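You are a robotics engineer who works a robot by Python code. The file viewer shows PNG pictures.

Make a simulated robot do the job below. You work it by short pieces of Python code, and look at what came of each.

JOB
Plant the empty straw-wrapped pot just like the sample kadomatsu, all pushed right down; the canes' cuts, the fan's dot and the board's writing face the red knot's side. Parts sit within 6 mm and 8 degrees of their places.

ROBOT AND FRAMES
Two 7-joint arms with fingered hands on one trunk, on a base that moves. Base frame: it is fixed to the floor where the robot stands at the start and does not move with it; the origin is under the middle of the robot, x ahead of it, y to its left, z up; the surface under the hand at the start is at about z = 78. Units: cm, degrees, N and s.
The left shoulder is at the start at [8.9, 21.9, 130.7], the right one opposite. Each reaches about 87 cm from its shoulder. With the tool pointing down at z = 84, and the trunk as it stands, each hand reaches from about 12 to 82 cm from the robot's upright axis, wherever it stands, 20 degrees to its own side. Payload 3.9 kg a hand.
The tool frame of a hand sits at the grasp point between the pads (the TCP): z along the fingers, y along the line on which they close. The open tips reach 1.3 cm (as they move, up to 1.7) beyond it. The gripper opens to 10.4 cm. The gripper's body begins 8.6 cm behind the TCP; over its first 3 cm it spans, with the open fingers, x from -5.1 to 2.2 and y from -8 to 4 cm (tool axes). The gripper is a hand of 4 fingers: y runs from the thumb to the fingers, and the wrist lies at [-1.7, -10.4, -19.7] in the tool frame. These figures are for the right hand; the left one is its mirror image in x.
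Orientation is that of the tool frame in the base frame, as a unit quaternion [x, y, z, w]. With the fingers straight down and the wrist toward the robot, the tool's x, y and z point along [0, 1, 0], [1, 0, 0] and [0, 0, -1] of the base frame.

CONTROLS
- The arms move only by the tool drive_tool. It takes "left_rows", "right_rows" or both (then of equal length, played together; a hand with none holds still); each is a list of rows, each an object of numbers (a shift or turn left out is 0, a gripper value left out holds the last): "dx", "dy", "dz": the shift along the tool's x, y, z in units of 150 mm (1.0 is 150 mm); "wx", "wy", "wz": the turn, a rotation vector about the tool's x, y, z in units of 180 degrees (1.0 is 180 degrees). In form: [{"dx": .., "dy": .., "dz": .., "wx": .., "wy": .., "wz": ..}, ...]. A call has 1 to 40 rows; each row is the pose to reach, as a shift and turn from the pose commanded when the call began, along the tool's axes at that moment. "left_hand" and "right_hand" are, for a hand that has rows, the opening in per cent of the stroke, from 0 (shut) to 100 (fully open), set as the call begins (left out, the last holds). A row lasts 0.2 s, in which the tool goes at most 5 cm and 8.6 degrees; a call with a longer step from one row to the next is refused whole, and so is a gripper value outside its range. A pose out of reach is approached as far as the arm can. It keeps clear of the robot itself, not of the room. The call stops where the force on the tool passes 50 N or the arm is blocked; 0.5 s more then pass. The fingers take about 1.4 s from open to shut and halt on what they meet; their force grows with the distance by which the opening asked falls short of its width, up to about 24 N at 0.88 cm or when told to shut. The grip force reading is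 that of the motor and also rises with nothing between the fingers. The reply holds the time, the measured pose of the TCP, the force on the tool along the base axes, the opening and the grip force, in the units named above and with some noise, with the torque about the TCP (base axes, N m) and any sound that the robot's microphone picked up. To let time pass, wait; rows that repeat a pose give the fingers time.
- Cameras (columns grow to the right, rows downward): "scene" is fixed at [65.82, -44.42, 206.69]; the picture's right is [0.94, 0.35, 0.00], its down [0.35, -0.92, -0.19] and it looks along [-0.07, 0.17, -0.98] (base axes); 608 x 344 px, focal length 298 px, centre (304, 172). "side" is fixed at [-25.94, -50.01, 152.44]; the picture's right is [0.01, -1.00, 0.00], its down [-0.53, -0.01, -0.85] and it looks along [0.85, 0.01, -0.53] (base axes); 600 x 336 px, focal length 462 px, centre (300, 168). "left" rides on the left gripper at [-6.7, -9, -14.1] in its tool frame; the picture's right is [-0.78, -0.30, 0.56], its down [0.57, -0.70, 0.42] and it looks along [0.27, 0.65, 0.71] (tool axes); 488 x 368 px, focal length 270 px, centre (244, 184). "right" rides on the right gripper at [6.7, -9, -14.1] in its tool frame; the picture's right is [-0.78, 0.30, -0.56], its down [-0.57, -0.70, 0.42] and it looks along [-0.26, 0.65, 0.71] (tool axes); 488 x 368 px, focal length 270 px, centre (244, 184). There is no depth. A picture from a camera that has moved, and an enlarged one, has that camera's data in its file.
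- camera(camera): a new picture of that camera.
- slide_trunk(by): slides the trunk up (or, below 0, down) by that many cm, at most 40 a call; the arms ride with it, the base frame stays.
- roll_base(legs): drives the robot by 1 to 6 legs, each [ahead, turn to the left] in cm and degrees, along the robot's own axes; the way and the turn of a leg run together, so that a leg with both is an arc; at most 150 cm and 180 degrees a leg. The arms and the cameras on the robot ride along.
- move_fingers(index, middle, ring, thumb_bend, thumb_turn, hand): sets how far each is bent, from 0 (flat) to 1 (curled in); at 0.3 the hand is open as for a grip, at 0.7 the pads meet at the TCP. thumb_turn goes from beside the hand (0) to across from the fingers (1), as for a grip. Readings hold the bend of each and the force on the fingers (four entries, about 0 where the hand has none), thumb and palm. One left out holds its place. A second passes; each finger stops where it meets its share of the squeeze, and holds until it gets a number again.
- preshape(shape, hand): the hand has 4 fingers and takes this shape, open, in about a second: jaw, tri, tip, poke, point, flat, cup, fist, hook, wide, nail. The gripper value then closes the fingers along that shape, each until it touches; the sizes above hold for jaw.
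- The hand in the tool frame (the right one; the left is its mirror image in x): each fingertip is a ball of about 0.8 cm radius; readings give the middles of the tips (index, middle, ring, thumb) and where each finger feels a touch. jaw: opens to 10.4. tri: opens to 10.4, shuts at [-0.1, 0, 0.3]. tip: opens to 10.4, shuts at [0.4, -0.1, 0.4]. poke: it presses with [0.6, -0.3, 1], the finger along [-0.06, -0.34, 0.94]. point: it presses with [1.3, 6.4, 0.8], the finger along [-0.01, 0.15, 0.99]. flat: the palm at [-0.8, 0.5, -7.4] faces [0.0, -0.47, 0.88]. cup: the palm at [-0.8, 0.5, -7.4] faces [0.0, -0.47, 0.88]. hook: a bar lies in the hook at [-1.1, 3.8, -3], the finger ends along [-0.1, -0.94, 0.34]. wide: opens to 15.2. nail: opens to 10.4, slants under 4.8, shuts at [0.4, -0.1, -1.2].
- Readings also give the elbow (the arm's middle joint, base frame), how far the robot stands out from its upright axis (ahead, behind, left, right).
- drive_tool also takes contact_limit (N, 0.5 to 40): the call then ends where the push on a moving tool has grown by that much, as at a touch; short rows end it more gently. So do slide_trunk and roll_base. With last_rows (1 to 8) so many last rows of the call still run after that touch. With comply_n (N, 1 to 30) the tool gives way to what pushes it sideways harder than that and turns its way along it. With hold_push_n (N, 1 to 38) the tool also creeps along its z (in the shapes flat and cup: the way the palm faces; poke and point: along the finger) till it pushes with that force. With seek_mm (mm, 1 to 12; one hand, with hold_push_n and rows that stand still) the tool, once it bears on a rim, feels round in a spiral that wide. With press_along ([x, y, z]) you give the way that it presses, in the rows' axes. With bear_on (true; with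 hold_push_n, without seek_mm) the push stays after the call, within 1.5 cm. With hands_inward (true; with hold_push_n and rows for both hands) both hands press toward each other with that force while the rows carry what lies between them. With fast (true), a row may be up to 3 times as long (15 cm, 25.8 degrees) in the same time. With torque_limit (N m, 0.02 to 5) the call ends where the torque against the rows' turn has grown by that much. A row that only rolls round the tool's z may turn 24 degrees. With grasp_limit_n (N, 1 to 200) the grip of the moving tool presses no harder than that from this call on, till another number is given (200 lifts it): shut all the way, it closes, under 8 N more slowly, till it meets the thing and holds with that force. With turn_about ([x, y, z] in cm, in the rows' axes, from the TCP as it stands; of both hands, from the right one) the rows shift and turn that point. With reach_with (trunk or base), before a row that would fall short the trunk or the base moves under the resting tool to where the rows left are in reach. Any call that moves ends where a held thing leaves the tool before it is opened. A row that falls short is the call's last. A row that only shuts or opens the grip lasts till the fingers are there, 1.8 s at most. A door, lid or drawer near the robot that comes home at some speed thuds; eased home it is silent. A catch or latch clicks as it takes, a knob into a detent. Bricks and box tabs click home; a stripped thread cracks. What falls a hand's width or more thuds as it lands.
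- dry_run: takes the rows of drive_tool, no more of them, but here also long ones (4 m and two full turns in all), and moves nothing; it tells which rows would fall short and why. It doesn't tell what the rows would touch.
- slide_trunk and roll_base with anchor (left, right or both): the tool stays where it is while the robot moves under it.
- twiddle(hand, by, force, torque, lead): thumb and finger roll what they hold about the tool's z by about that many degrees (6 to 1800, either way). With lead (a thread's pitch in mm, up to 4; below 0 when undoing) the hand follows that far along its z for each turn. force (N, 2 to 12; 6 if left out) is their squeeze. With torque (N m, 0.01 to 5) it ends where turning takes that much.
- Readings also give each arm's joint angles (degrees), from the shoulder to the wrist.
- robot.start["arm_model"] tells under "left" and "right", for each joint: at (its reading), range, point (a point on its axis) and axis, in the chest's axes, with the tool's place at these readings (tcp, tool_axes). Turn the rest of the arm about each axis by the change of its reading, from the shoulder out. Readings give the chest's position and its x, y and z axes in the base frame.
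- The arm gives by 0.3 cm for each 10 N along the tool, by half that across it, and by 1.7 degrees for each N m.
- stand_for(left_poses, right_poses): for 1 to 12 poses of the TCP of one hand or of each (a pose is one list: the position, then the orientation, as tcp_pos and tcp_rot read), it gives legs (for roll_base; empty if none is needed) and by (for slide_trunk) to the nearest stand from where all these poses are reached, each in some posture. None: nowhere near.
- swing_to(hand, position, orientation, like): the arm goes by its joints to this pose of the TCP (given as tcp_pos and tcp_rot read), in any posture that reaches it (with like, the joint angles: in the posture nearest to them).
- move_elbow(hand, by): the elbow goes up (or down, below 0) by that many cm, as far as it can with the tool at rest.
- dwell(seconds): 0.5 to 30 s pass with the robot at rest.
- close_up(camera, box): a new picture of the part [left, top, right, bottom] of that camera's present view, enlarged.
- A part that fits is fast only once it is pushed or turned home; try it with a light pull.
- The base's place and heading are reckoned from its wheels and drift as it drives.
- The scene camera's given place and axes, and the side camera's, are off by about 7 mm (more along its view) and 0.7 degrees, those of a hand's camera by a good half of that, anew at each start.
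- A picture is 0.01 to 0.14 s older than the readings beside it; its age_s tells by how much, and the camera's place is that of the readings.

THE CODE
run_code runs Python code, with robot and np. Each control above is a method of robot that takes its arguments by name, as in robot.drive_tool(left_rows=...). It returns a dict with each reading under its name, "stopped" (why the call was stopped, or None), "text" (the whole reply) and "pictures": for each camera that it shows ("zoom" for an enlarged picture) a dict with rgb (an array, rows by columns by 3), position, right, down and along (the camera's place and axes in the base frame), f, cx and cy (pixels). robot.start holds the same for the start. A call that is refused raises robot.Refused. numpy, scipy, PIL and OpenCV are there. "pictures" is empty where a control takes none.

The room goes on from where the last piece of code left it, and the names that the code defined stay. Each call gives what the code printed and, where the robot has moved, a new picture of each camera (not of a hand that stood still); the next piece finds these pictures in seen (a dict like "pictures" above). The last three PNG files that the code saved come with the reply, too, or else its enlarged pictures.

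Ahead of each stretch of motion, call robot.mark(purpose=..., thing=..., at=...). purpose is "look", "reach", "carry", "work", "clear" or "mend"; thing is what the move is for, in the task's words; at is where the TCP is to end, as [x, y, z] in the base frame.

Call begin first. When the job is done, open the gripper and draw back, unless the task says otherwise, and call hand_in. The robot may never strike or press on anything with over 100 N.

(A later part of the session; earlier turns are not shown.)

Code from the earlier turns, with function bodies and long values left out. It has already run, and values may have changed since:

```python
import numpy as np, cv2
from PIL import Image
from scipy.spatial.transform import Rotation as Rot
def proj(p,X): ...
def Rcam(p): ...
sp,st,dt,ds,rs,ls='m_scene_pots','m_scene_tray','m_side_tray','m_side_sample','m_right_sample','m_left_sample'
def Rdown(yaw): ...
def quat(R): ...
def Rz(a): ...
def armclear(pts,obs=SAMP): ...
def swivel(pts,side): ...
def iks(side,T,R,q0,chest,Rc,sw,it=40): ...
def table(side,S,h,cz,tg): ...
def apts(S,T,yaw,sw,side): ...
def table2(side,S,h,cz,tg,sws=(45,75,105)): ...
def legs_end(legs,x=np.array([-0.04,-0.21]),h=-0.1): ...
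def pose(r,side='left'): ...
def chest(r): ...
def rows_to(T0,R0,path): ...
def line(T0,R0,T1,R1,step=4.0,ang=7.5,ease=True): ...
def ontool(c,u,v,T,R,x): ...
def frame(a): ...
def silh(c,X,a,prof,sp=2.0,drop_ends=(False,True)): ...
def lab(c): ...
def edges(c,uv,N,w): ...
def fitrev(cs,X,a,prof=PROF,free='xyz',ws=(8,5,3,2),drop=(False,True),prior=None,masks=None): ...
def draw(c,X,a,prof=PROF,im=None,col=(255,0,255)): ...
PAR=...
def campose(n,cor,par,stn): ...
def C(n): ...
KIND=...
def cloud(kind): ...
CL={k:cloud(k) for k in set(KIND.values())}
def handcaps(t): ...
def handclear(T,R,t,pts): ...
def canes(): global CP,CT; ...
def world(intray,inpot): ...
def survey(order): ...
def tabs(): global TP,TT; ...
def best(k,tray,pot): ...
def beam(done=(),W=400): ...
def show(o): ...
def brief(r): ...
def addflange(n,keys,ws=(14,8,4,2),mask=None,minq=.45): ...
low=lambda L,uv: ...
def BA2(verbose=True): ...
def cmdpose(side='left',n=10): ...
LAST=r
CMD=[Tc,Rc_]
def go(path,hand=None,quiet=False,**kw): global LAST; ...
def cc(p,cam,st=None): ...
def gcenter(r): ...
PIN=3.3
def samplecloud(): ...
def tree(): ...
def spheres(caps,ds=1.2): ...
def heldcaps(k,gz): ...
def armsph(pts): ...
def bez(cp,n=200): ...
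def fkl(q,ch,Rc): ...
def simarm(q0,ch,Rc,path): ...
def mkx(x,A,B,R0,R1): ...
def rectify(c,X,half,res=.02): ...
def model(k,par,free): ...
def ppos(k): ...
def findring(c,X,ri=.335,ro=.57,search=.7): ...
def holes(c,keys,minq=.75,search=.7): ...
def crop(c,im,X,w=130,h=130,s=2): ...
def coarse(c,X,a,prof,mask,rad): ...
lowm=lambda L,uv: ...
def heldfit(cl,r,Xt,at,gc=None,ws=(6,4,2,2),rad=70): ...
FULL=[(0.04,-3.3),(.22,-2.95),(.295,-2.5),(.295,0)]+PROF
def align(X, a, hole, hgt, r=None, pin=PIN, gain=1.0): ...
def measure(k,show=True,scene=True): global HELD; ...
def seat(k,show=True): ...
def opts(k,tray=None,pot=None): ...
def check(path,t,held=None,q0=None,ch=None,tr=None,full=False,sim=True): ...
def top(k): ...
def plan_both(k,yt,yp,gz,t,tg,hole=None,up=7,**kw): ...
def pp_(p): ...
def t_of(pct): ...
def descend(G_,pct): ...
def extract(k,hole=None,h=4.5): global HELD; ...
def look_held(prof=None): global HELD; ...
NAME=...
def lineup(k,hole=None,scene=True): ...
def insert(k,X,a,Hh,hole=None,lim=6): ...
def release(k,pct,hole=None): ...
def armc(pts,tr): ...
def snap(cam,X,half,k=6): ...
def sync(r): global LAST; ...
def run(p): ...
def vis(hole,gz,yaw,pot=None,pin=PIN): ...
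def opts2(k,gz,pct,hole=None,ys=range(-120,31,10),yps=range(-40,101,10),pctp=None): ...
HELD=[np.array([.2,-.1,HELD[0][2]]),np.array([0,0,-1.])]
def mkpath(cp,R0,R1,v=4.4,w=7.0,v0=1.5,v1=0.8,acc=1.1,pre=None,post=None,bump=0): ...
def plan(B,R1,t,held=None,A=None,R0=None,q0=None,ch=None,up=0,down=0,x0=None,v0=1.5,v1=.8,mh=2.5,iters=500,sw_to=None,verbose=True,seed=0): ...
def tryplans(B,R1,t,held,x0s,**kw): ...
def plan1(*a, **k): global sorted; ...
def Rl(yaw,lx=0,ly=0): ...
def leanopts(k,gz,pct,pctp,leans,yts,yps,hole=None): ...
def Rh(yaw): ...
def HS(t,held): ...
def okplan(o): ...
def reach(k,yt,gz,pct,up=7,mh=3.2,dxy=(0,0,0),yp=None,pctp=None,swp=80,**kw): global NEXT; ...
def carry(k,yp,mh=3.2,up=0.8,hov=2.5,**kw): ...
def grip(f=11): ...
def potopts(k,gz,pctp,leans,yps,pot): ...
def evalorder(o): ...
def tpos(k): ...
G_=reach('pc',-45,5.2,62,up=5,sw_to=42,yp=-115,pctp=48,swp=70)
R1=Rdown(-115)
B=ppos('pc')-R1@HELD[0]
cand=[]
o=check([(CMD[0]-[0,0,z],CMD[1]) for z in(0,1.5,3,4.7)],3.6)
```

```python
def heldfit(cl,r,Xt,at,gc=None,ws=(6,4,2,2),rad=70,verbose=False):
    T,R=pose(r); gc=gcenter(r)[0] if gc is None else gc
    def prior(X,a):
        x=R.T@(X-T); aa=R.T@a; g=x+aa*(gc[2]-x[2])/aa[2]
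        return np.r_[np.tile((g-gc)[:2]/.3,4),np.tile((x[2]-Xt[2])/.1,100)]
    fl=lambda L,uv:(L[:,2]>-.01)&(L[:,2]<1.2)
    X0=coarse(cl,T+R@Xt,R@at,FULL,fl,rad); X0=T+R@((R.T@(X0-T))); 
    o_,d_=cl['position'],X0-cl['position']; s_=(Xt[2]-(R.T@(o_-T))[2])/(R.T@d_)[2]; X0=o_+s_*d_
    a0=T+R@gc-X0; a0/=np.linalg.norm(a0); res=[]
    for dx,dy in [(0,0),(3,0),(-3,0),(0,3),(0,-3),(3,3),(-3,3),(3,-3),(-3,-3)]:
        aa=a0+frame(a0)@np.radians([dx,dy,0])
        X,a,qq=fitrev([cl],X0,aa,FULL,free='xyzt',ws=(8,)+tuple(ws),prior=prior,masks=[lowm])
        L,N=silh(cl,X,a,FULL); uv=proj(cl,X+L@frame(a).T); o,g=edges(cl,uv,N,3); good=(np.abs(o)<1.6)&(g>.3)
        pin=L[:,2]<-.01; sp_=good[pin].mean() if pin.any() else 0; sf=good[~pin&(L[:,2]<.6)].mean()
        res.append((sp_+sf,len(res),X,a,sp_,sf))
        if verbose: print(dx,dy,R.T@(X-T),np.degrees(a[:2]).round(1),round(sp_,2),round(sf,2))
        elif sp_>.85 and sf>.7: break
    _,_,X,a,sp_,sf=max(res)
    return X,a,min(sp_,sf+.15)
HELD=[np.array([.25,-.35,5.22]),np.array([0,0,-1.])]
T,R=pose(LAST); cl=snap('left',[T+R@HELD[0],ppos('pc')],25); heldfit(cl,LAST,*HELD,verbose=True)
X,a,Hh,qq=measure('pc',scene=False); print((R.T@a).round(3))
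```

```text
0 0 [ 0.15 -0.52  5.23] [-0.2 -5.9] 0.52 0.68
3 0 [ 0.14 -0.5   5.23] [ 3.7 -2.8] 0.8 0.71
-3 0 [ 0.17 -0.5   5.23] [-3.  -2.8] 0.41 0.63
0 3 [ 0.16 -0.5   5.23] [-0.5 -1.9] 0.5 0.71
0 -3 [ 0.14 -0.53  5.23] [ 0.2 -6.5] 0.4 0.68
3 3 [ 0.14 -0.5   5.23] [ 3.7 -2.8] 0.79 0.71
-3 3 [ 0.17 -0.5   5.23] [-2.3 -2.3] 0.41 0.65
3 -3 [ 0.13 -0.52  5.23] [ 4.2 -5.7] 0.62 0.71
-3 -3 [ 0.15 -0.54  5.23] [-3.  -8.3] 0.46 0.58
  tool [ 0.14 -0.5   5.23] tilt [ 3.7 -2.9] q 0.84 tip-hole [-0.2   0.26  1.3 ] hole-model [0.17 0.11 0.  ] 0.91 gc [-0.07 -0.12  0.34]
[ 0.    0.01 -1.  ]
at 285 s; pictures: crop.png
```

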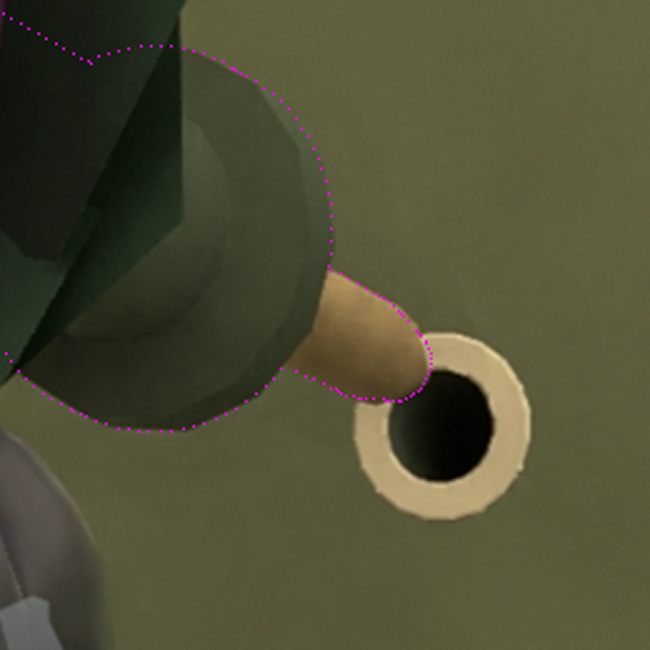

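```python
X1,a1,q1=fitrev([cl],X,a,FULL,free='xyzt',ws=(3,2,2),masks=[lowm]); print('free depth',R.T@(X1-T),(R.T@a1).round(3),q1)
robot.mark(purpose='mend',thing='purple cabbage, wrong tilt correction',at=(ppos('pc')+[0,0,9.6]).tolist())
Xm=(X+X1)/2; am=(a+a1)/2; am/=np.linalg.norm(am); HELD=[R.T@(Xm-T),R.T@am]
T1,R1=align(Xm,am,Hh,1.1); go(line(*CMD,T1,R1,step=1.0,ang=2))
X,a,Hh,qq=measure('pc')
```

```text
free depth [ 0.19 -0.44  5.39] [ 0.    0.01 -1.  ] [0.6465968586387435]
t285.7 stop: None | tcp [69.17 14.97 96.03] yaw -115.0 z [-0.01 -0.01 -1.  ] F [-0.5, 0.3, -0.4] M [-0.01, -0.03, 0.0] gap 4.13 grip 10.5 [5.2, 3.6, 0.0, 0.1, 8.8, 0.1]
    q [-25.3, 53.5, 13.7, 72.3, 95.7, -88.1, -123.5] elbow [45.51, 15.4, 132.19] sw 83 clear 14.0 chest z 147.9
     ["left joints allow a turn about the tool's z of: [90.0, -340.0]"]
  tool [ 0.06 -0.25  5.31] tilt [0.3 0.1] q 0.87 tip-hole [-0.12 -0.04  0.9 ] hole-model [ 0.01 -0.04  0.  ] 0.95 gc [-0.07 -0.12  0.34]
  scene-left [-0.06 -0.66  0.  ] [0.4]
at 286 s; pictures: scene, left, side, crop.png
```

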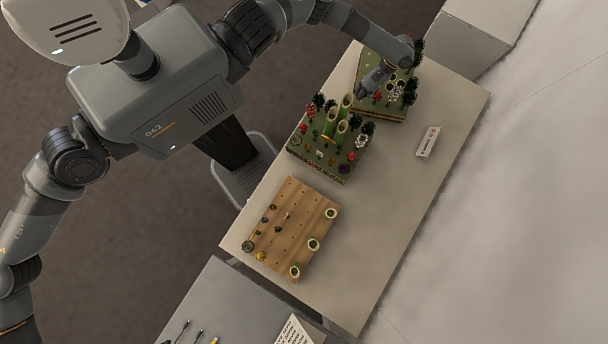

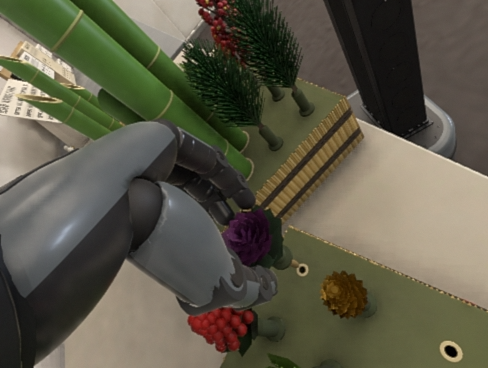

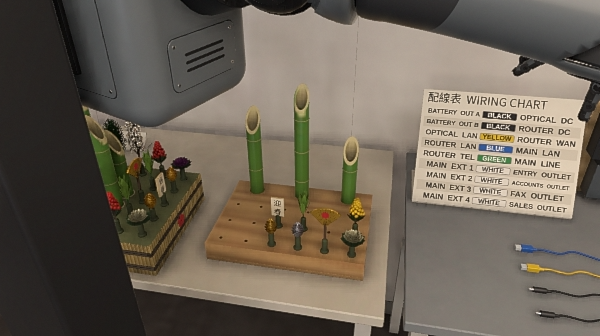

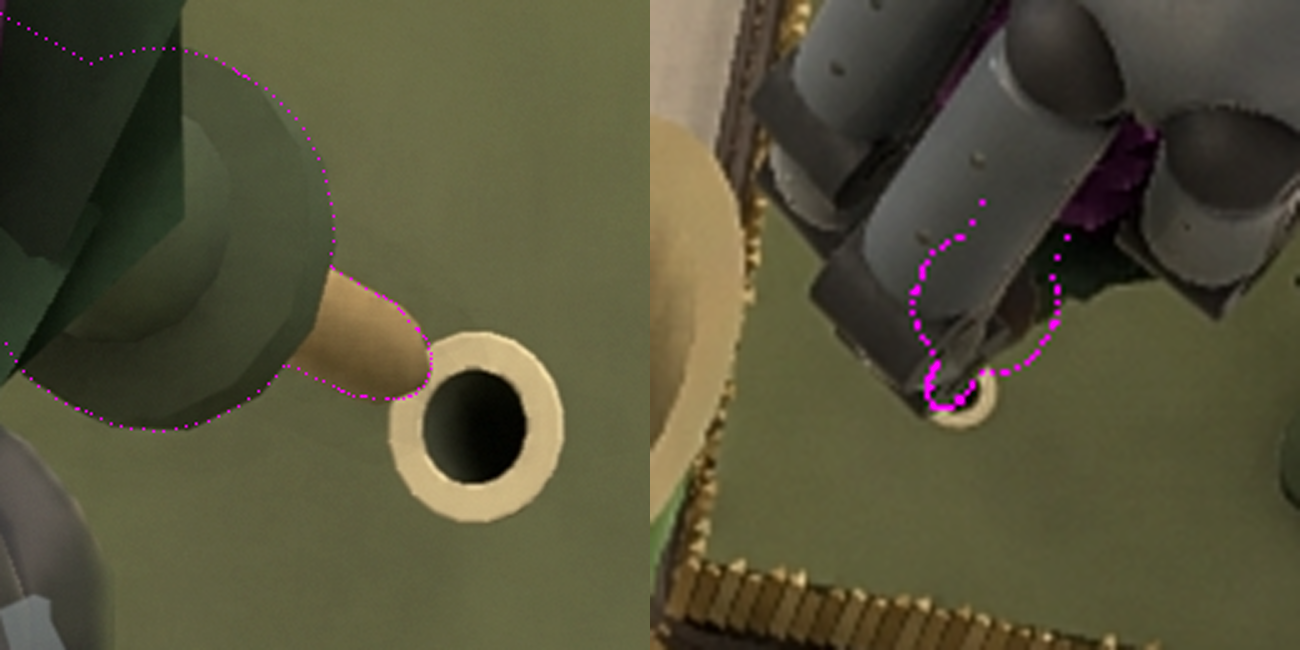

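```python
_c=cc(robot.start['pictures']['left'],'left'); _T,_R=pose(robot.start); MNT=(_R.T@(_c['position']-_T),_R.T@Rcam(_c)); print(MNT[0])
def tp(cl):
    R=Rcam(cl)@MNT[1].T; return cl['position']-R@MNT[0],R
def fake(cl):
    T,R=tp(cl); r=dict(LAST); r['left_tcp_pos']=T; r['left_tcp_rot']=Rot.from_matrix(R).as_quat(); return r
def measure(k,show=True,scene=True):
    global HELD
    T,R=pose(LAST); cl=snap('left',[T+R@HELD[0],ppos(k)],25); r=fake(cl); T,R=pose(r)
    X,a,qq=heldfit(cl,r,*HELD); Hh,s=findring(cl,ppos(k),search=.35)
    HELD=[R.T@(X-T),R.T@a]
    print('  tool',HELD[0],'tilt',np.degrees(a[:2]).round(1),'q %.2f'%qq,'tip-hole',X-a*PIN-(Hh if s>.75 else ppos(k)),'hole-model',Hh-ppos(k),'%.2f'%s,'gc',gcenter(LAST)[0],'dT',T-pose(LAST)[0])
    ims=[crop(cl,draw(cl,X,a,FULL),X-a*2,s=2.5)]
    if scene:
        csn=snap('scene',[X,ppos(k)],12); X2,a2,q2=fitrev([csn],X,a,FULL,free='xy',masks=[lambda L,uv:L[:,2]<2.5]); print('  scene-left',X2-X,q2)
        ims.append(crop(csn,draw(csn,X2,a2,FULL),X-a*2,65,65,5))
    if show: Image.fromarray(np.hstack(ims)).save('crop.png')
    return X,a,(Hh if s>.75 else ppos(k)),qq
def lineup(k,hole=None,scene=True):
    X,a,Hh,qq=measure(k,scene=False); assert qq>.65
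    T1,R1=align(X,a,Hh,1.1); go(line(*CMD,T1,R1,step=1.0,ang=2))
    X,a,Hh,qq=measure(k,scene=scene); assert qq>.65
    return X,a,Hh
X,a,Hh,qq=measure('pc',scene=False)
h=insert('pc',X,a,Hh,lim=5)
if h<.35: release('pc',57)
```

```text
[ -6.82  -9.31 -14.38]
  tool [ 0.05 -0.32  5.31] tilt [0.3 0.1] q 0.86 tip-hole [-0.13  0.01  1.  ] hole-model [ 0.01 -0.04  0.  ] 0.95 gc [-0.07 -0.12  0.34] dT [-0.01 -0.03  0.11]
    cmd [69.42 15.   91.71] 0.08
t288.6 stop: stopped in row 11 (left hand): the force on the tool changed by as much as was asked; the commanded pose now lies on the row's line, as far along as the tool got | tcp [69.42 14.97 91.91] yaw -115.0 z [-0.01 -0.01 -1.  ] F [-0.7, 0.0, 0.6] M [-0.01, 0.03, 0.02] gap 4.2 grip 10.1 [5.4, 3.7, 0.1, 0.0, 8.6, 0.0]
    q [-17.4, 50.8, 8.9, 61.0, 92.5, -86.8, -129.2] elbow [47.99, 13.19, 130.33] sw 81 clear 11.6 chest z 148.0
     ["left joints allow a turn about the tool's z of: [80.0, -160.0]", "stopped in row 11 (left hand): the force on the tool changed by as much as was asked; the commanded pose now lies on the row's line, as far along as the tool got"]
  flange height by arm 0.07
t289.9 stop: None | tcp [69.36 14.9  91.87] yaw -115.0 z [-0.01 -0.01 -1.  ] F [0.4, -0.6, -0.4] M [0.01, -0.01, 0.0] gap 5.92 grip 0.0 [0.1, 0.0, 0.1, 0.0, 0.0, 0.0]
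    q [-17.8, 50.8, 9.0, 61.5, 92.5, -86.7, -129.0] elbow [47.59, 13.31, 130.53] sw 81 clear 11.7 chest z 148.0
     ["left joints allow a turn about the tool's z of: [80.0, -160.0]"]
  seat pc height -0.16 q 0.53 xy-fit [ 0.02 -0.06]
at 290 s; pictures: scene, left, side, crop.png, seat.png
```

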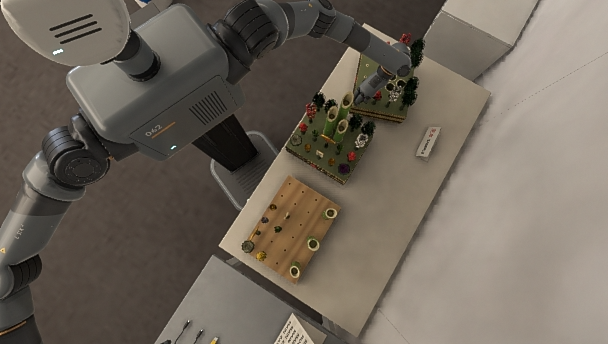

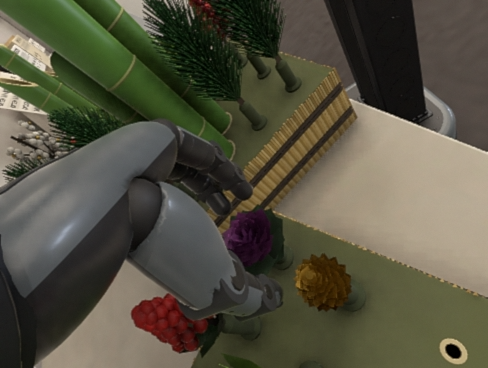

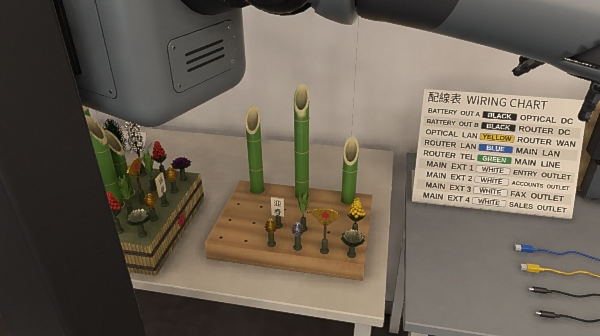

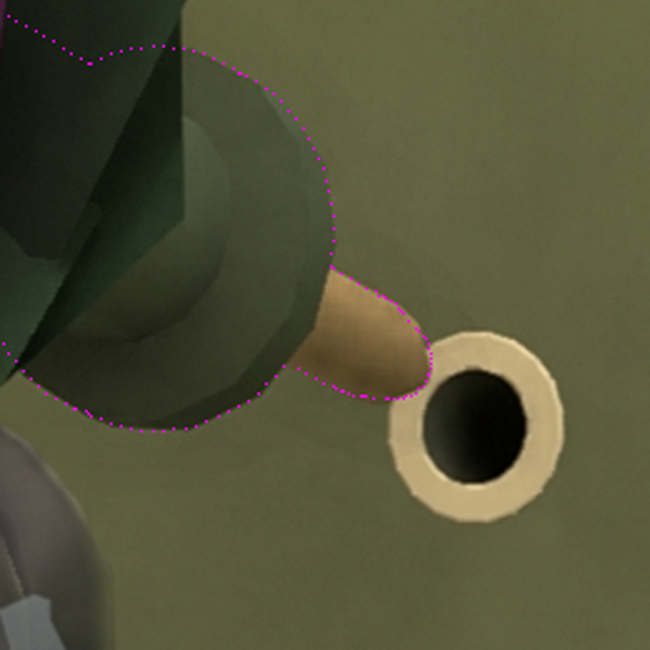

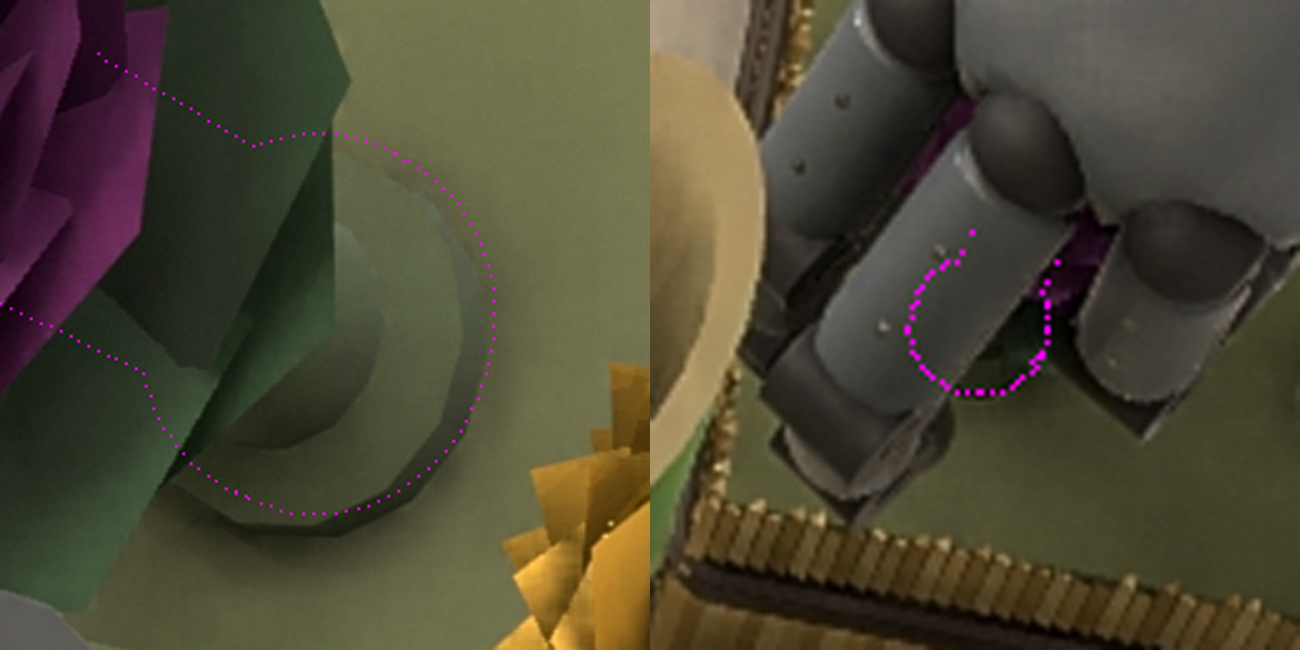

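```python
def rectview(c,X,half,res=.01):
    im,g=rectify(c,np.array(X,float),half,res); return im,g
zt=PAR['tray'][2]; zp=PAR['pot'][0]
def spos(k):
    s=PAR['samp'];e=PAR['emp']; return np.array([s[0],s[1],0])+Rz(s[2]-e[2])@(ppos(k)-[e[0],e[1],0])
def topview(c,X,yaw,half=3.5,px=420):
    g=np.linspace(-half,half,px); xx,yy=np.meshgrid(-g,-g,indexing='ij')  # up = +back, left = +left
    W=np.stack([xx,yy,0*xx],-1)@Rz(yaw).T+X; uv=proj(c,W)-.5
    im=cv2.remap(c['rgb'],uv[...,0].astype(np.float32),uv[...,1].astype(np.float32),cv2.INTER_CUBIC); im=np.clip(im*1.3,0,255).astype(np.uint8)
    im[px//2,::4]=(0,255,255); im[::4,px//2]=(0,255,255); return im
cS_=C(st); cP=C(sp)
Image.fromarray(np.vstack([np.hstack([topview(cS_,tpos('board')+[0,0,8.2],PAR['tray'][3]),topview(cS_,tpos('fan')+[0,0,11],PAR['tray'][3]),topview(cS_,tpos('cM')+[0,0,21],PAR['tray'][3])]),
 np.hstack([topview(cP,spos('board')+[0,0,8.2],PAR['samp'][2]),topview(cP,spos('fan')+[0,0,11],PAR['samp'][2]),topview(cP,spos('cM')+[0,0,21],PAR['samp'][2])])])).save('crop.png')
opts2('board',7.0,25,ys=[-20,-10,0],yps=[0,10,20])
```

```text
board tray -20:2.5 -10:2.4 0:2.4
board pot  0:2.4/v3.6 10:2.6/v3.2 20:3.0/v2.8
at 290 s; pictures: crop.png
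```

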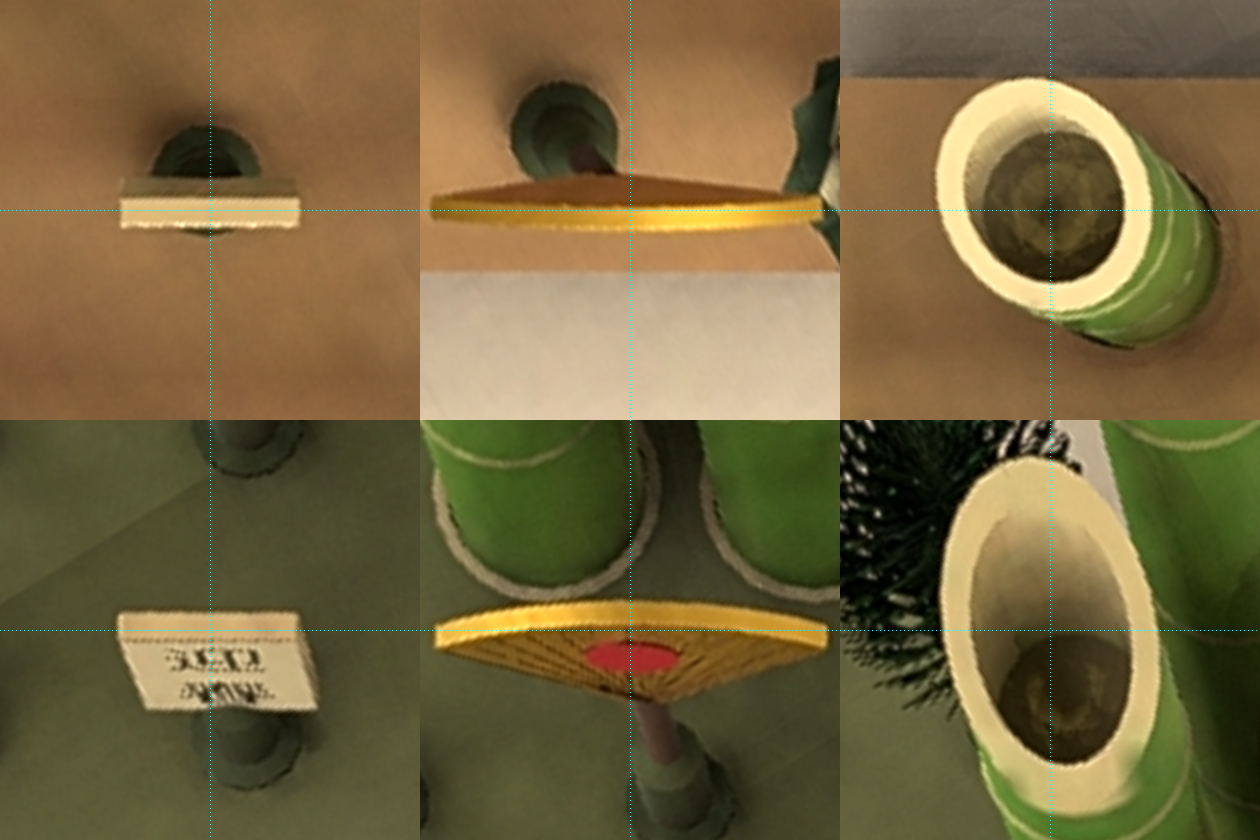

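```python
YT0=PAR['tray'][3]; YP0=PAR['emp'][2]
def look_held(prof=None):
    global HELD
    T,R=pose(LAST); X0=T+R@HELD[0]; a0=R@HELD[1]; pts=[X0-a0*4,T+[0,0,3]]
    cr=snap('right',pts,22); cs_=snap('side',pts,18); cl=snap('left',[X0],28); r=fake(cl); T,R=pose(r)
    Xl,al,ql=heldfit(cl,r,*HELD); HELD=[R.T@(Xl-T),R.T@al]
    print('  left-cam tool',HELD[0],HELD[1].round(3),'%.2f'%ql,'gc',gcenter(LAST)[0])
    Xm=(X0+T)/2-[0,0,1]
    Image.fromarray(np.hstack([crop(cr,cr['rgb'],Xm,260,300,1),crop(cs_,draw(cs_,Xl,al,FULL),Xm,170,300,1),crop(cl,draw(cl,Xl,al,FULL),X0,220,300,1)])).save('held.png')
_gc=gcenter
FLAT=False
def gcenter(r):
    if FLAT:
        t=np.array(r['left_fingertips']); return np.array([.15,((t[0,1]+t[1,1])/2+t[3,1])/2,t[[0,1,3],2].mean()]),0
    return _gc(r)
FLAT=True
G_=reach('board',YT0,6.9,25,up=4,dxy=-.15*Rdown(YT0)[:,0],sw_to=42,yp=YP0,pctp=10,swp=75)
descend(G_,25); grip(8); extract('board')
```

```text
plan cost 36.1 n=28 hand 0.8 viol 0.0 arm 4.6 err 0.01 sw 29 sv 0.49 dq 15 margins [34. 43. 73.  9. 62. 17. 45.] q [ 12.  20. -74.  85. -21. -75. 105.] x [ 12.  32.  87. -27. 124.  87. -37. 122. -13.]
(69,15,94) (69,15,97) (70,13,100) (71,11,103) (72,8,106) (73,4,108) (75,1,110) (76,-3,112) (77,-7,114) (78,-10,116) (78,-14,117) (79,-17,118) (79,-20,119) (79,-23,120) (78,-27,120) (77,-30,121) (76,-33,121) (74,-35,120) (71,-38,119) (68,-40,117) (65,-41,114) (63,-42,110) (61,-42,107) (60,-42,103) (60,-42,99) (59,-42,97) (59,-42,95) (59,-42,94)
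plan cost 34.7 n=29 hand 2.6 viol 0.0 arm 4.9 err 0.00 sw 72 sv 0.23 dq 9 margins [ 11.  44.  74.   8. 114.  14.  69.] q [-45.  25.  29.  90.  50. -29.  -5.] x [ 21.  18.  91. -29. 130. 101.   3. 125.   1.]
(59,-42,92) (59,-42,95) (60,-42,99) (61,-42,103) (63,-41,107) (65,-39,110) (68,-37,113) (70,-35,115) (73,-32,118) (76,-29,119) (78,-26,121) (80,-22,122) (82,-19,123) (83,-15,123) (84,-10,123) (84,-6,123) (84,-2,122) (83,2,121) (82,6,120) (80,10,119) (78,14,117) (76,17,116) (74,20,113) (72,22,111) (70,24,108) (68,25,105) (68,26,102) (67,26,100) (67,26,99)
t295.9 stop: None | tcp [ 59.16 -42.59  93.99] yaw -9.8 z [ 0.  0. -1.] F [-0.1, 0.2, 1.1] M [-0.02, 0.01, 0.02] gap 5.99 grip 0.0 [0.0, 0.1, 0.1, 0.0, 0.0, 0.0]
    q [8.9, 21.0, -70.0, 93.7, -22.2, -80.0, 98.2] elbow [49.43, -5.21, 120.41] sw 25 clear 7.4 chest z 148.0
     ["left joints allow a turn about the tool's z of: [300.0, -60.0]"]
t298.1 stop: None | tcp [ 59.19 -42.63  89.88] yaw -9.4 z [ 0.  0. -1.] F [0.2, 0.9, -0.4] M [0.01, -0.01, 0.03] gap 2.58 grip 0.1 [0.0, 0.0, 0.1, 0.1, 0.1, 0.0]
    q [9.8, 18.8, -71.8, 84.7, -22.9, -74.7, 102.9] elbow [49.26, -6.12, 120.3] sw 26 clear 7.5 chest z 147.9
     ["left joints allow a turn about the tool's z of: [320.0, -50.0]"]
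t300.3 stop: None | tcp [ 59.21 -42.62  89.86] yaw -9.4 z [ 0.  0. -1.] F [0.9, -0.8, -0.6] M [0.03, -0.04, 0.02] gap 0.03 grip 8.0 [4.6, 3.4, 0.0, 0.0, 8.0, 0.0]
    q [9.8, 18.8, -71.8, 84.6, -22.9, -74.7, 102.9] elbow [49.26, -6.12, 120.3] sw 26 clear 7.5 chest z 147.9
     ["left joints allow a turn about the tool's z of: [320.0, -50.0]"]
  tips [[-0.74, 0.67, 0.45], [1.12, 0.7, 0.45], [2.92, -0.69, -6.17], [-0.01, -1.0, 0.29]] touch [[-0.61, 0.06, 0.33], [1.13, 0.08, 0.48], None, [-0.03, -0.33, 0.25]] (array([ 0.15, -0.16,  0.4 ]), 0)
  held0 [0.29 0.07 7.01]
t302.6 stop: None | tcp [ 59.31 -42.55  94.19] yaw -9.4 z [ 0.  0. -1.] F [0.2, 0.5, 0.5] M [0.01, 0.0, -0.01] gap 0.03 grip 8.5 [4.7, 3.5, 0.0, 0.1, 8.2, 0.0]
    q [8.7, 20.8, -69.7, 94.1, -22.2, -80.6, 98.0] elbow [49.37, -5.52, 120.46] sw 25 clear 7.4 chest z 147.9
     ["left joints allow a turn about the tool's z of: [300.0, -60.0]"]
  left-cam tool [ 0.18 -0.27  7.01] [ 0.03  0.   -1.  ] 0.78 gc [ 0.15 -0.16  0.4 ]
at 303 s; pictures: scene, left, side, held.png
```

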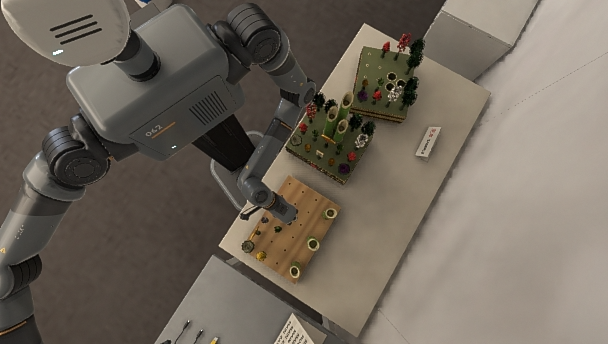

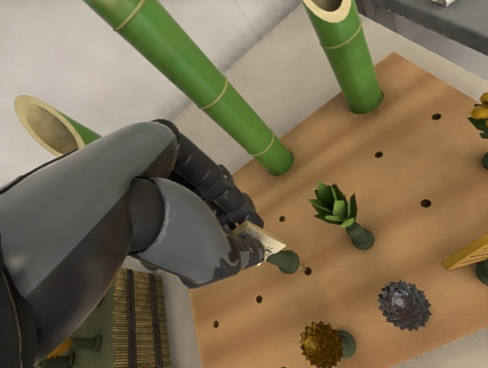

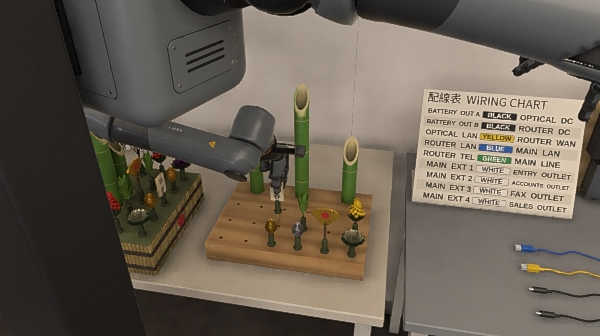

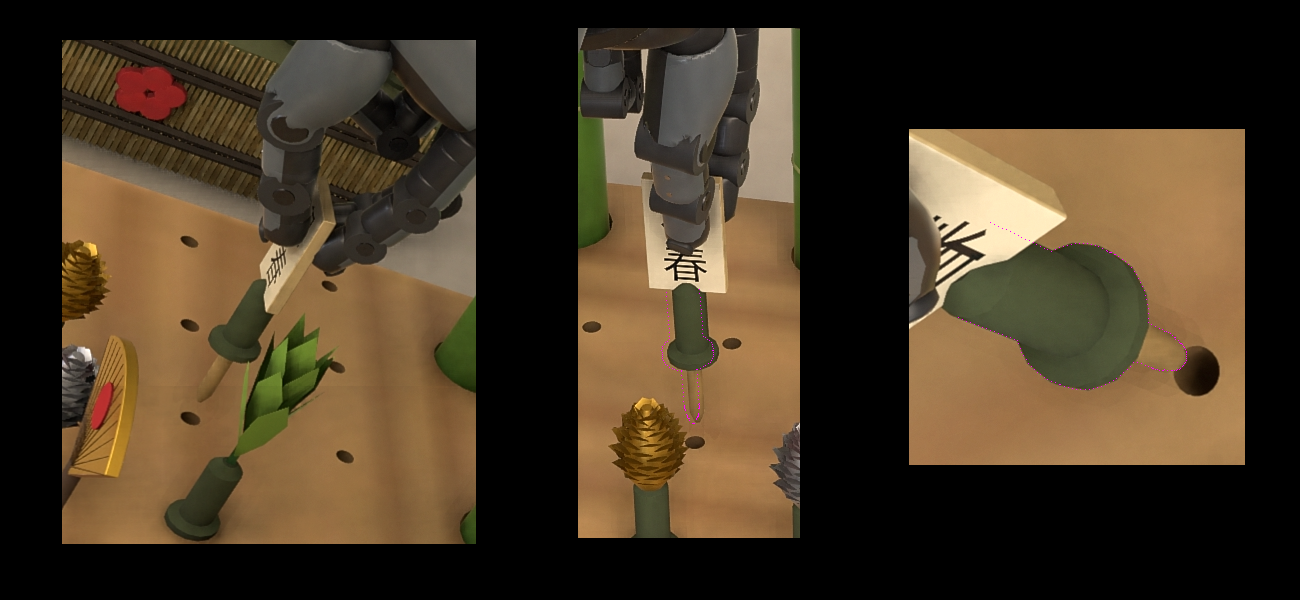

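```python
import inspect
print(YP0,YT0)
carry('board',YP0,sw_to=80)
X,a,Hh=lineup('board')
```

```text
10.441951332388882 -9.43826651815007
plan cost 33.0 n=27 hand 2.4 viol 0.0 arm 5.3 err 0.00 sw 73 sv 0.23 dq 8 margins [ 10.  45.  78.   8. 115.  15.  76.] q [-45.  26.  28.  90.  49. -28.  -4.] x [ 21.  20.  86. -29. 128. 101.  -5. 120.   0.]
(59,-42,96) (60,-42,99) (61,-42,103) (62,-41,106) (65,-39,110) (67,-37,113) (70,-35,115) (73,-32,117) (75,-29,119) (78,-25,120) (80,-22,121) (81,-18,121) (82,-13,121) (83,-9,121) (83,-5,121) (82,-0,120) (81,4,119) (80,8,118) (78,12,117) (76,15,115) (74,19,113) (72,22,111) (70,24,108) (69,25,105) (68,26,102) (68,26,101) (68,26,99)
t308.3 stop: None | tcp [67.43 25.99 99.26] yaw 10.6 z [-0.01  0.01 -1.  ] F [-0.5, -0.2, -0.9] M [0.0, -0.02, -0.02] gap 0.03 grip 7.5 [4.6, 3.5, 0.0, 0.0, 8.0, 0.1]
    q [-48.6, 22.0, 35.5, 101.1, 48.0, -38.2, -3.1] elbow [27.09, 10.57, 129.99] sw 68 clear 19.3 chest z 148.0
     ["left joints allow a turn about the tool's z of: [180.0, -210.0]"]
  tool [ 0.16 -0.49  7.01] tilt [2.9 2.3] q 0.83 tip-hole [-0.63 -0.28  2.63] hole-model [0.08 0.15 0.  ] 0.97 gc [ 0.15 -0.07  0.4 ] dT [0.09 0.12 0.2 ]
t309.4 stop: None | tcp [67.71 25.89 97.7 ] yaw 10.3 z [ 0.05  0.04 -1.  ] F [0.3, 0.1, -0.6] M [-0.02, -0.01, 0.01] gap 0.03 grip 7.7 [4.5, 3.6, 0.1, 0.0, 8.0, 0.1]
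    q [-47.1, 19.1, 34.4, 99.3, 44.6, -32.9, -4.7] elbow [26.89, 9.18, 129.11] sw 66 clear 18.5 chest z 148.0
     ["left joints allow a turn about the tool's z of: [180.0, -220.0]"]
  tool [ 0.16 -0.51  7.01] tilt [0.2 0.5] q 0.75 tip-hole [ 0.17 -0.    0.9 ] hole-model [-0.02  0.05  0.  ] 0.96 gc [ 0.15 -0.07  0.4 ] dT [-0.01  0.05  0.05]
  scene-left [ 0.05 -0.02 -0.  ] [0.8604651162790697]
at 309 s; pictures: scene, left, side, crop.png
```

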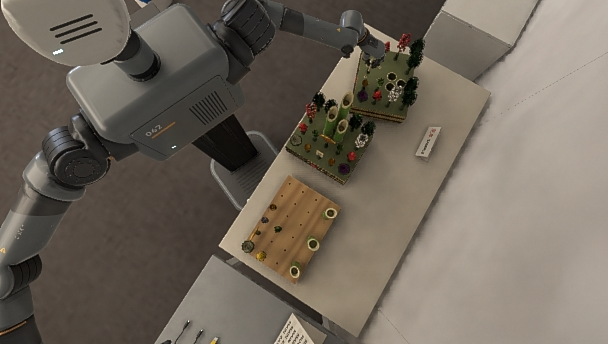

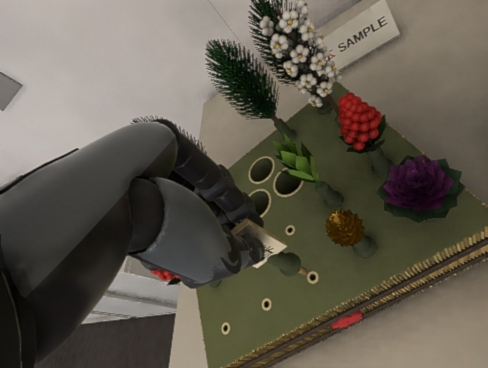

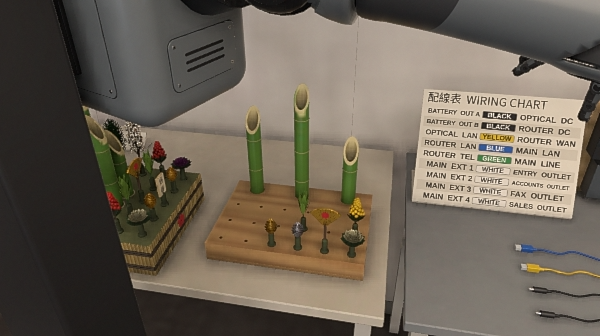

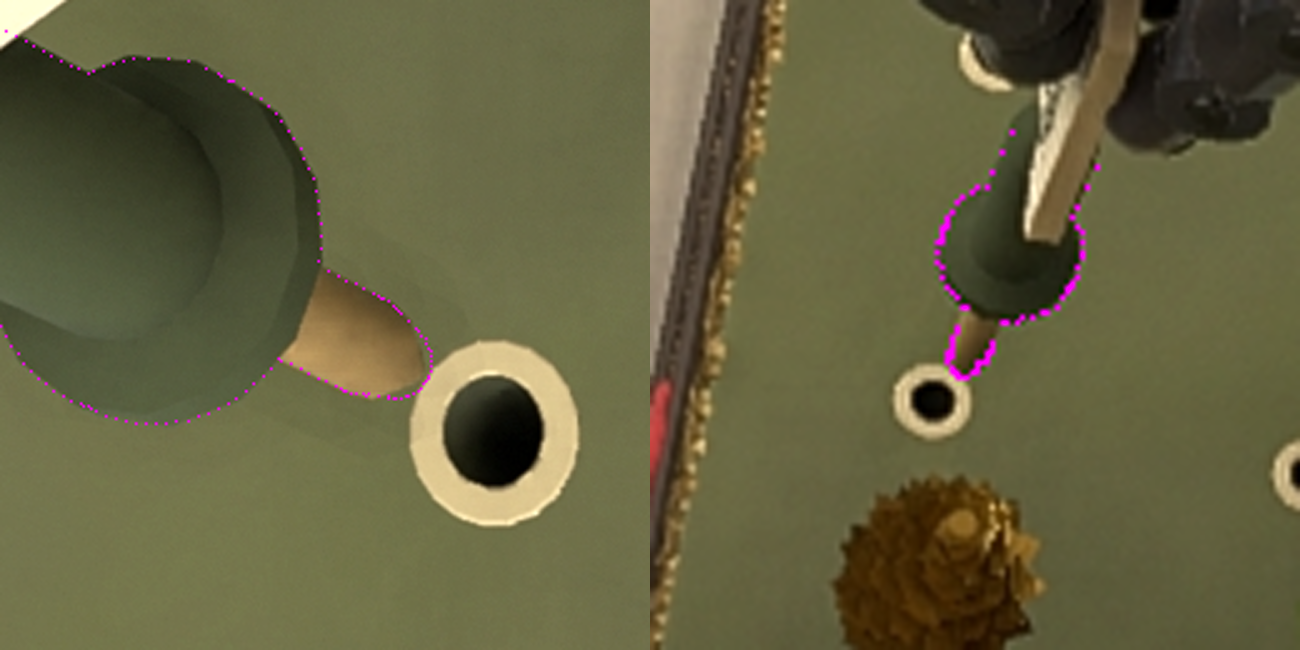

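```python
csn=snap('scene',[X,X+[0,0,8]],16)
ims=[topview(csn,X+[0,0,z],YP0,half=4,px=480) for z in (4.0,8.0)]
Image.fromarray(np.hstack(ims)).save('tv.png')
print(CL[KIND['board']].min(0),CL[KIND['board']].max(0))
```

```text
[-0.65 -1.5   0.  ] [0.65 1.5  8.2 ]
at 309 s; pictures: tv.png
```

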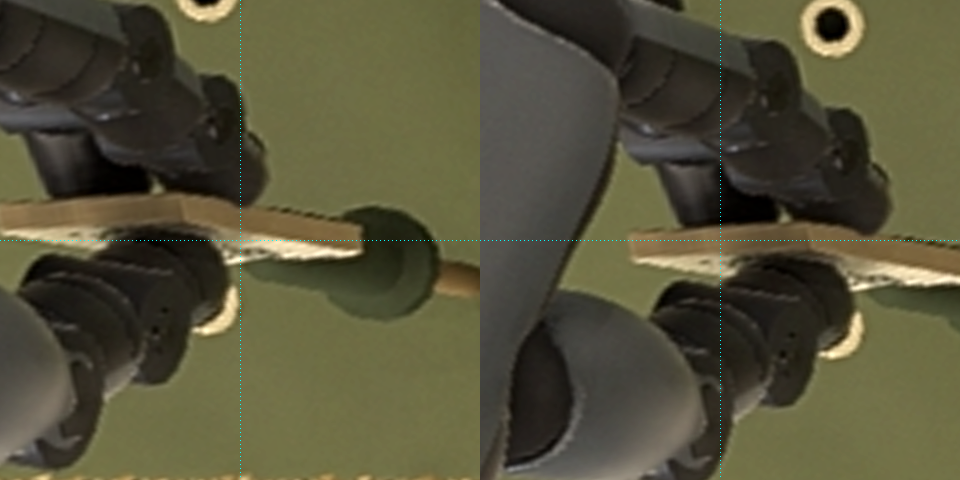

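```python
def align(X,a,hole,hgt,r=None,pin=PIN,gain=1.0,dyaw=0):
    T,R=pose(r or LAST); ax=np.cross(a,[0,0,1.]); dR=Rz(dyaw)@Rot.from_rotvec(gain*ax).as_matrix(); tip=X-a*pin
    Tn=hole+[0,0,hgt]+dR@(T-tip)
    return CMD[0]+(Tn-T),dR@CMD[1]
def insert(k,X,a,Hh,hole=None,lim=6,dyaw=0):
    hole=hole or k
    assert np.linalg.norm((X-a*PIN-Hh)[:2])<.45
    robot.mark(purpose='work',thing=NAME[k]+', pushed down into its hole',at=(ppos(hole)+[0,0,HELD[0][2]]).tolist())
    T1,R1=align(X,a,Hh,0.5,gain=0,dyaw=dyaw); T2,R2=align(X,a,Hh,-PIN-.45,gain=0,dyaw=dyaw)
    r=go([(T1,R1)]+line(T1,R1,T2,R2,step=.45,ease=False),contact_limit=lim)
    T,R=pose(LAST); h=(T+R@HELD[0])[2]-PAR['pot'][0]; print('  flange height by arm %.2f'%h); return h
h=insert('board',X,a,Hh,lim=5,dyaw=-2.5)
if h<.3:
    release('board',28)
    csn=snap('scene',[ppos('board'),ppos('board')+[0,0,8]],16)
    Image.fromarray(topview(csn,ppos('board')+[0,0,8.2],YP0,half=4,px=480)).save('tv.png')
```

```text
t312.0 stop: None | tcp [67.46 25.89 93.35] yaw 8.2 z [ 0.05  0.04 -1.  ] F [-0.6, 0.0, 4.7] M [-0.04, -0.06, -0.02] gap 0.03 grip 8.4 [4.8, 4.0, 0.0, 0.1, 9.0, 0.0]
    q [-44.4, 21.6, 30.7, 90.7, 50.0, -26.9, -11.5] elbow [28.64, 9.77, 128.34] sw 69 clear 16.6 chest z 147.9
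     ["left joints allow a turn about the tool's z of: [170.0, -210.0]"]
  flange height by arm -0.19
t313.6 stop: None | tcp [67.46 25.98 93.25] yaw 8.2 z [ 0.05  0.04 -1.  ] F [0.0, -0.1, 0.2] M [0.05, 0.0, 0.04] gap 2.9 grip 0.1 [0.0, 0.1, 0.0, 0.1, 0.1, 0.0]
    q [-44.3, 21.5, 30.6, 90.5, 50.0, -26.8, -11.6] elbow [28.8, 9.79, 128.04] sw 69 clear 16.6 chest z 147.9
     ["left joints allow a turn about the tool's z of: [170.0, -210.0]"]
  seat board height 0.05 q 0.95 xy-fit [0.01 0.02]
at 314 s; pictures: scene, left, side, seat.png, tv.png
```

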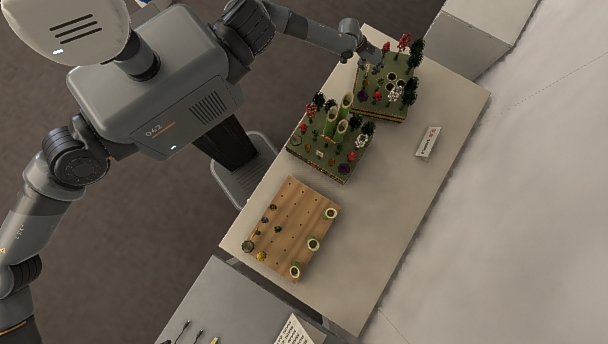

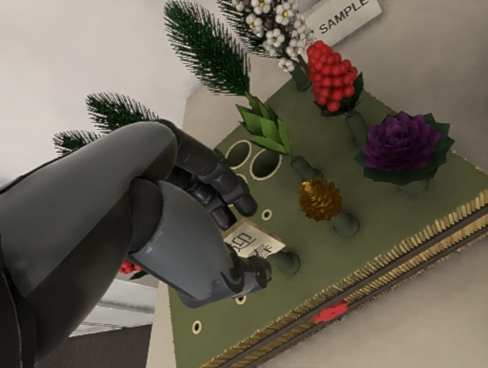

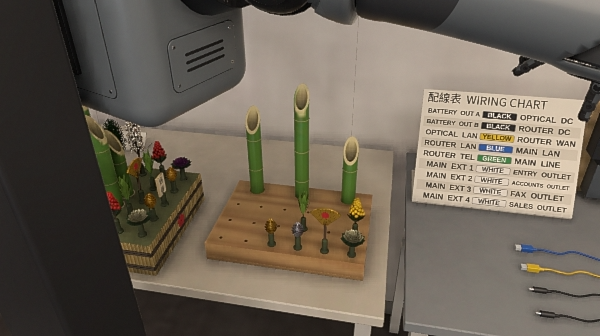

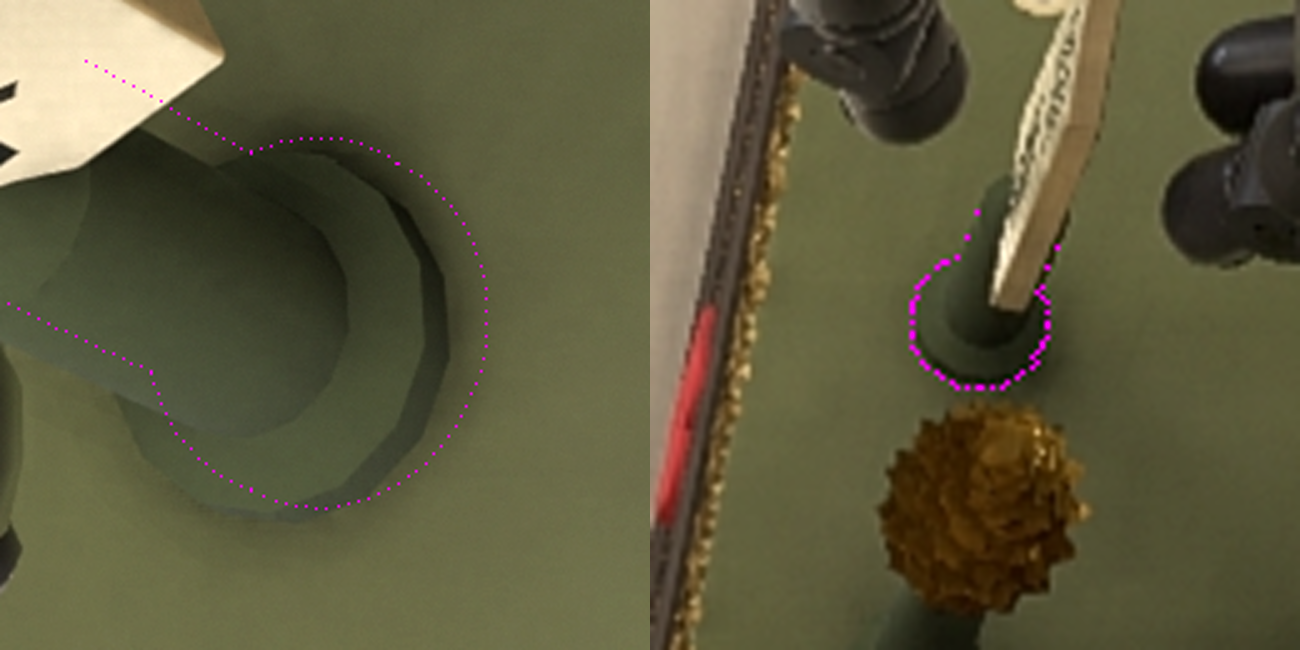

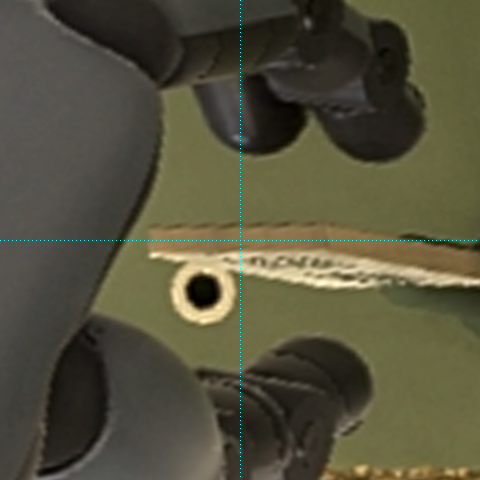

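```python
k='fan'
csn=snap('scene',[tpos(k),tpos(k)+[0,0,12]],16)
ims=[topview(csn,tpos(k)+[0,0,z],YT0,half=4.5,px=450) for z in (10.0,)]
cr=snap('right',[tpos(k),tpos(k)+[0,0,12]],30); cs_=snap('side',[tpos(k),tpos(k)+[0,0,12]],22)
ims+= [crop(cr,cr['rgb'],tpos(k)+[0,0,7],225,225,1),crop(cs_,cs_['rgb'],tpos(k)+[0,0,7],225,225,1)]
Image.fromarray(np.hstack(ims)).save('tv.png')
opts2('fan',10.2,25,ys=[-20,-9,0],yps=[0,10,20],pctp=28)
```

```text
fan tray -20:3.8 -9:3.8 0:3.7
fan pot  0:2.6/v2.3 10:2.7/v2.7 20:2.7/v2.3
at 314 s; pictures: tv.png
```

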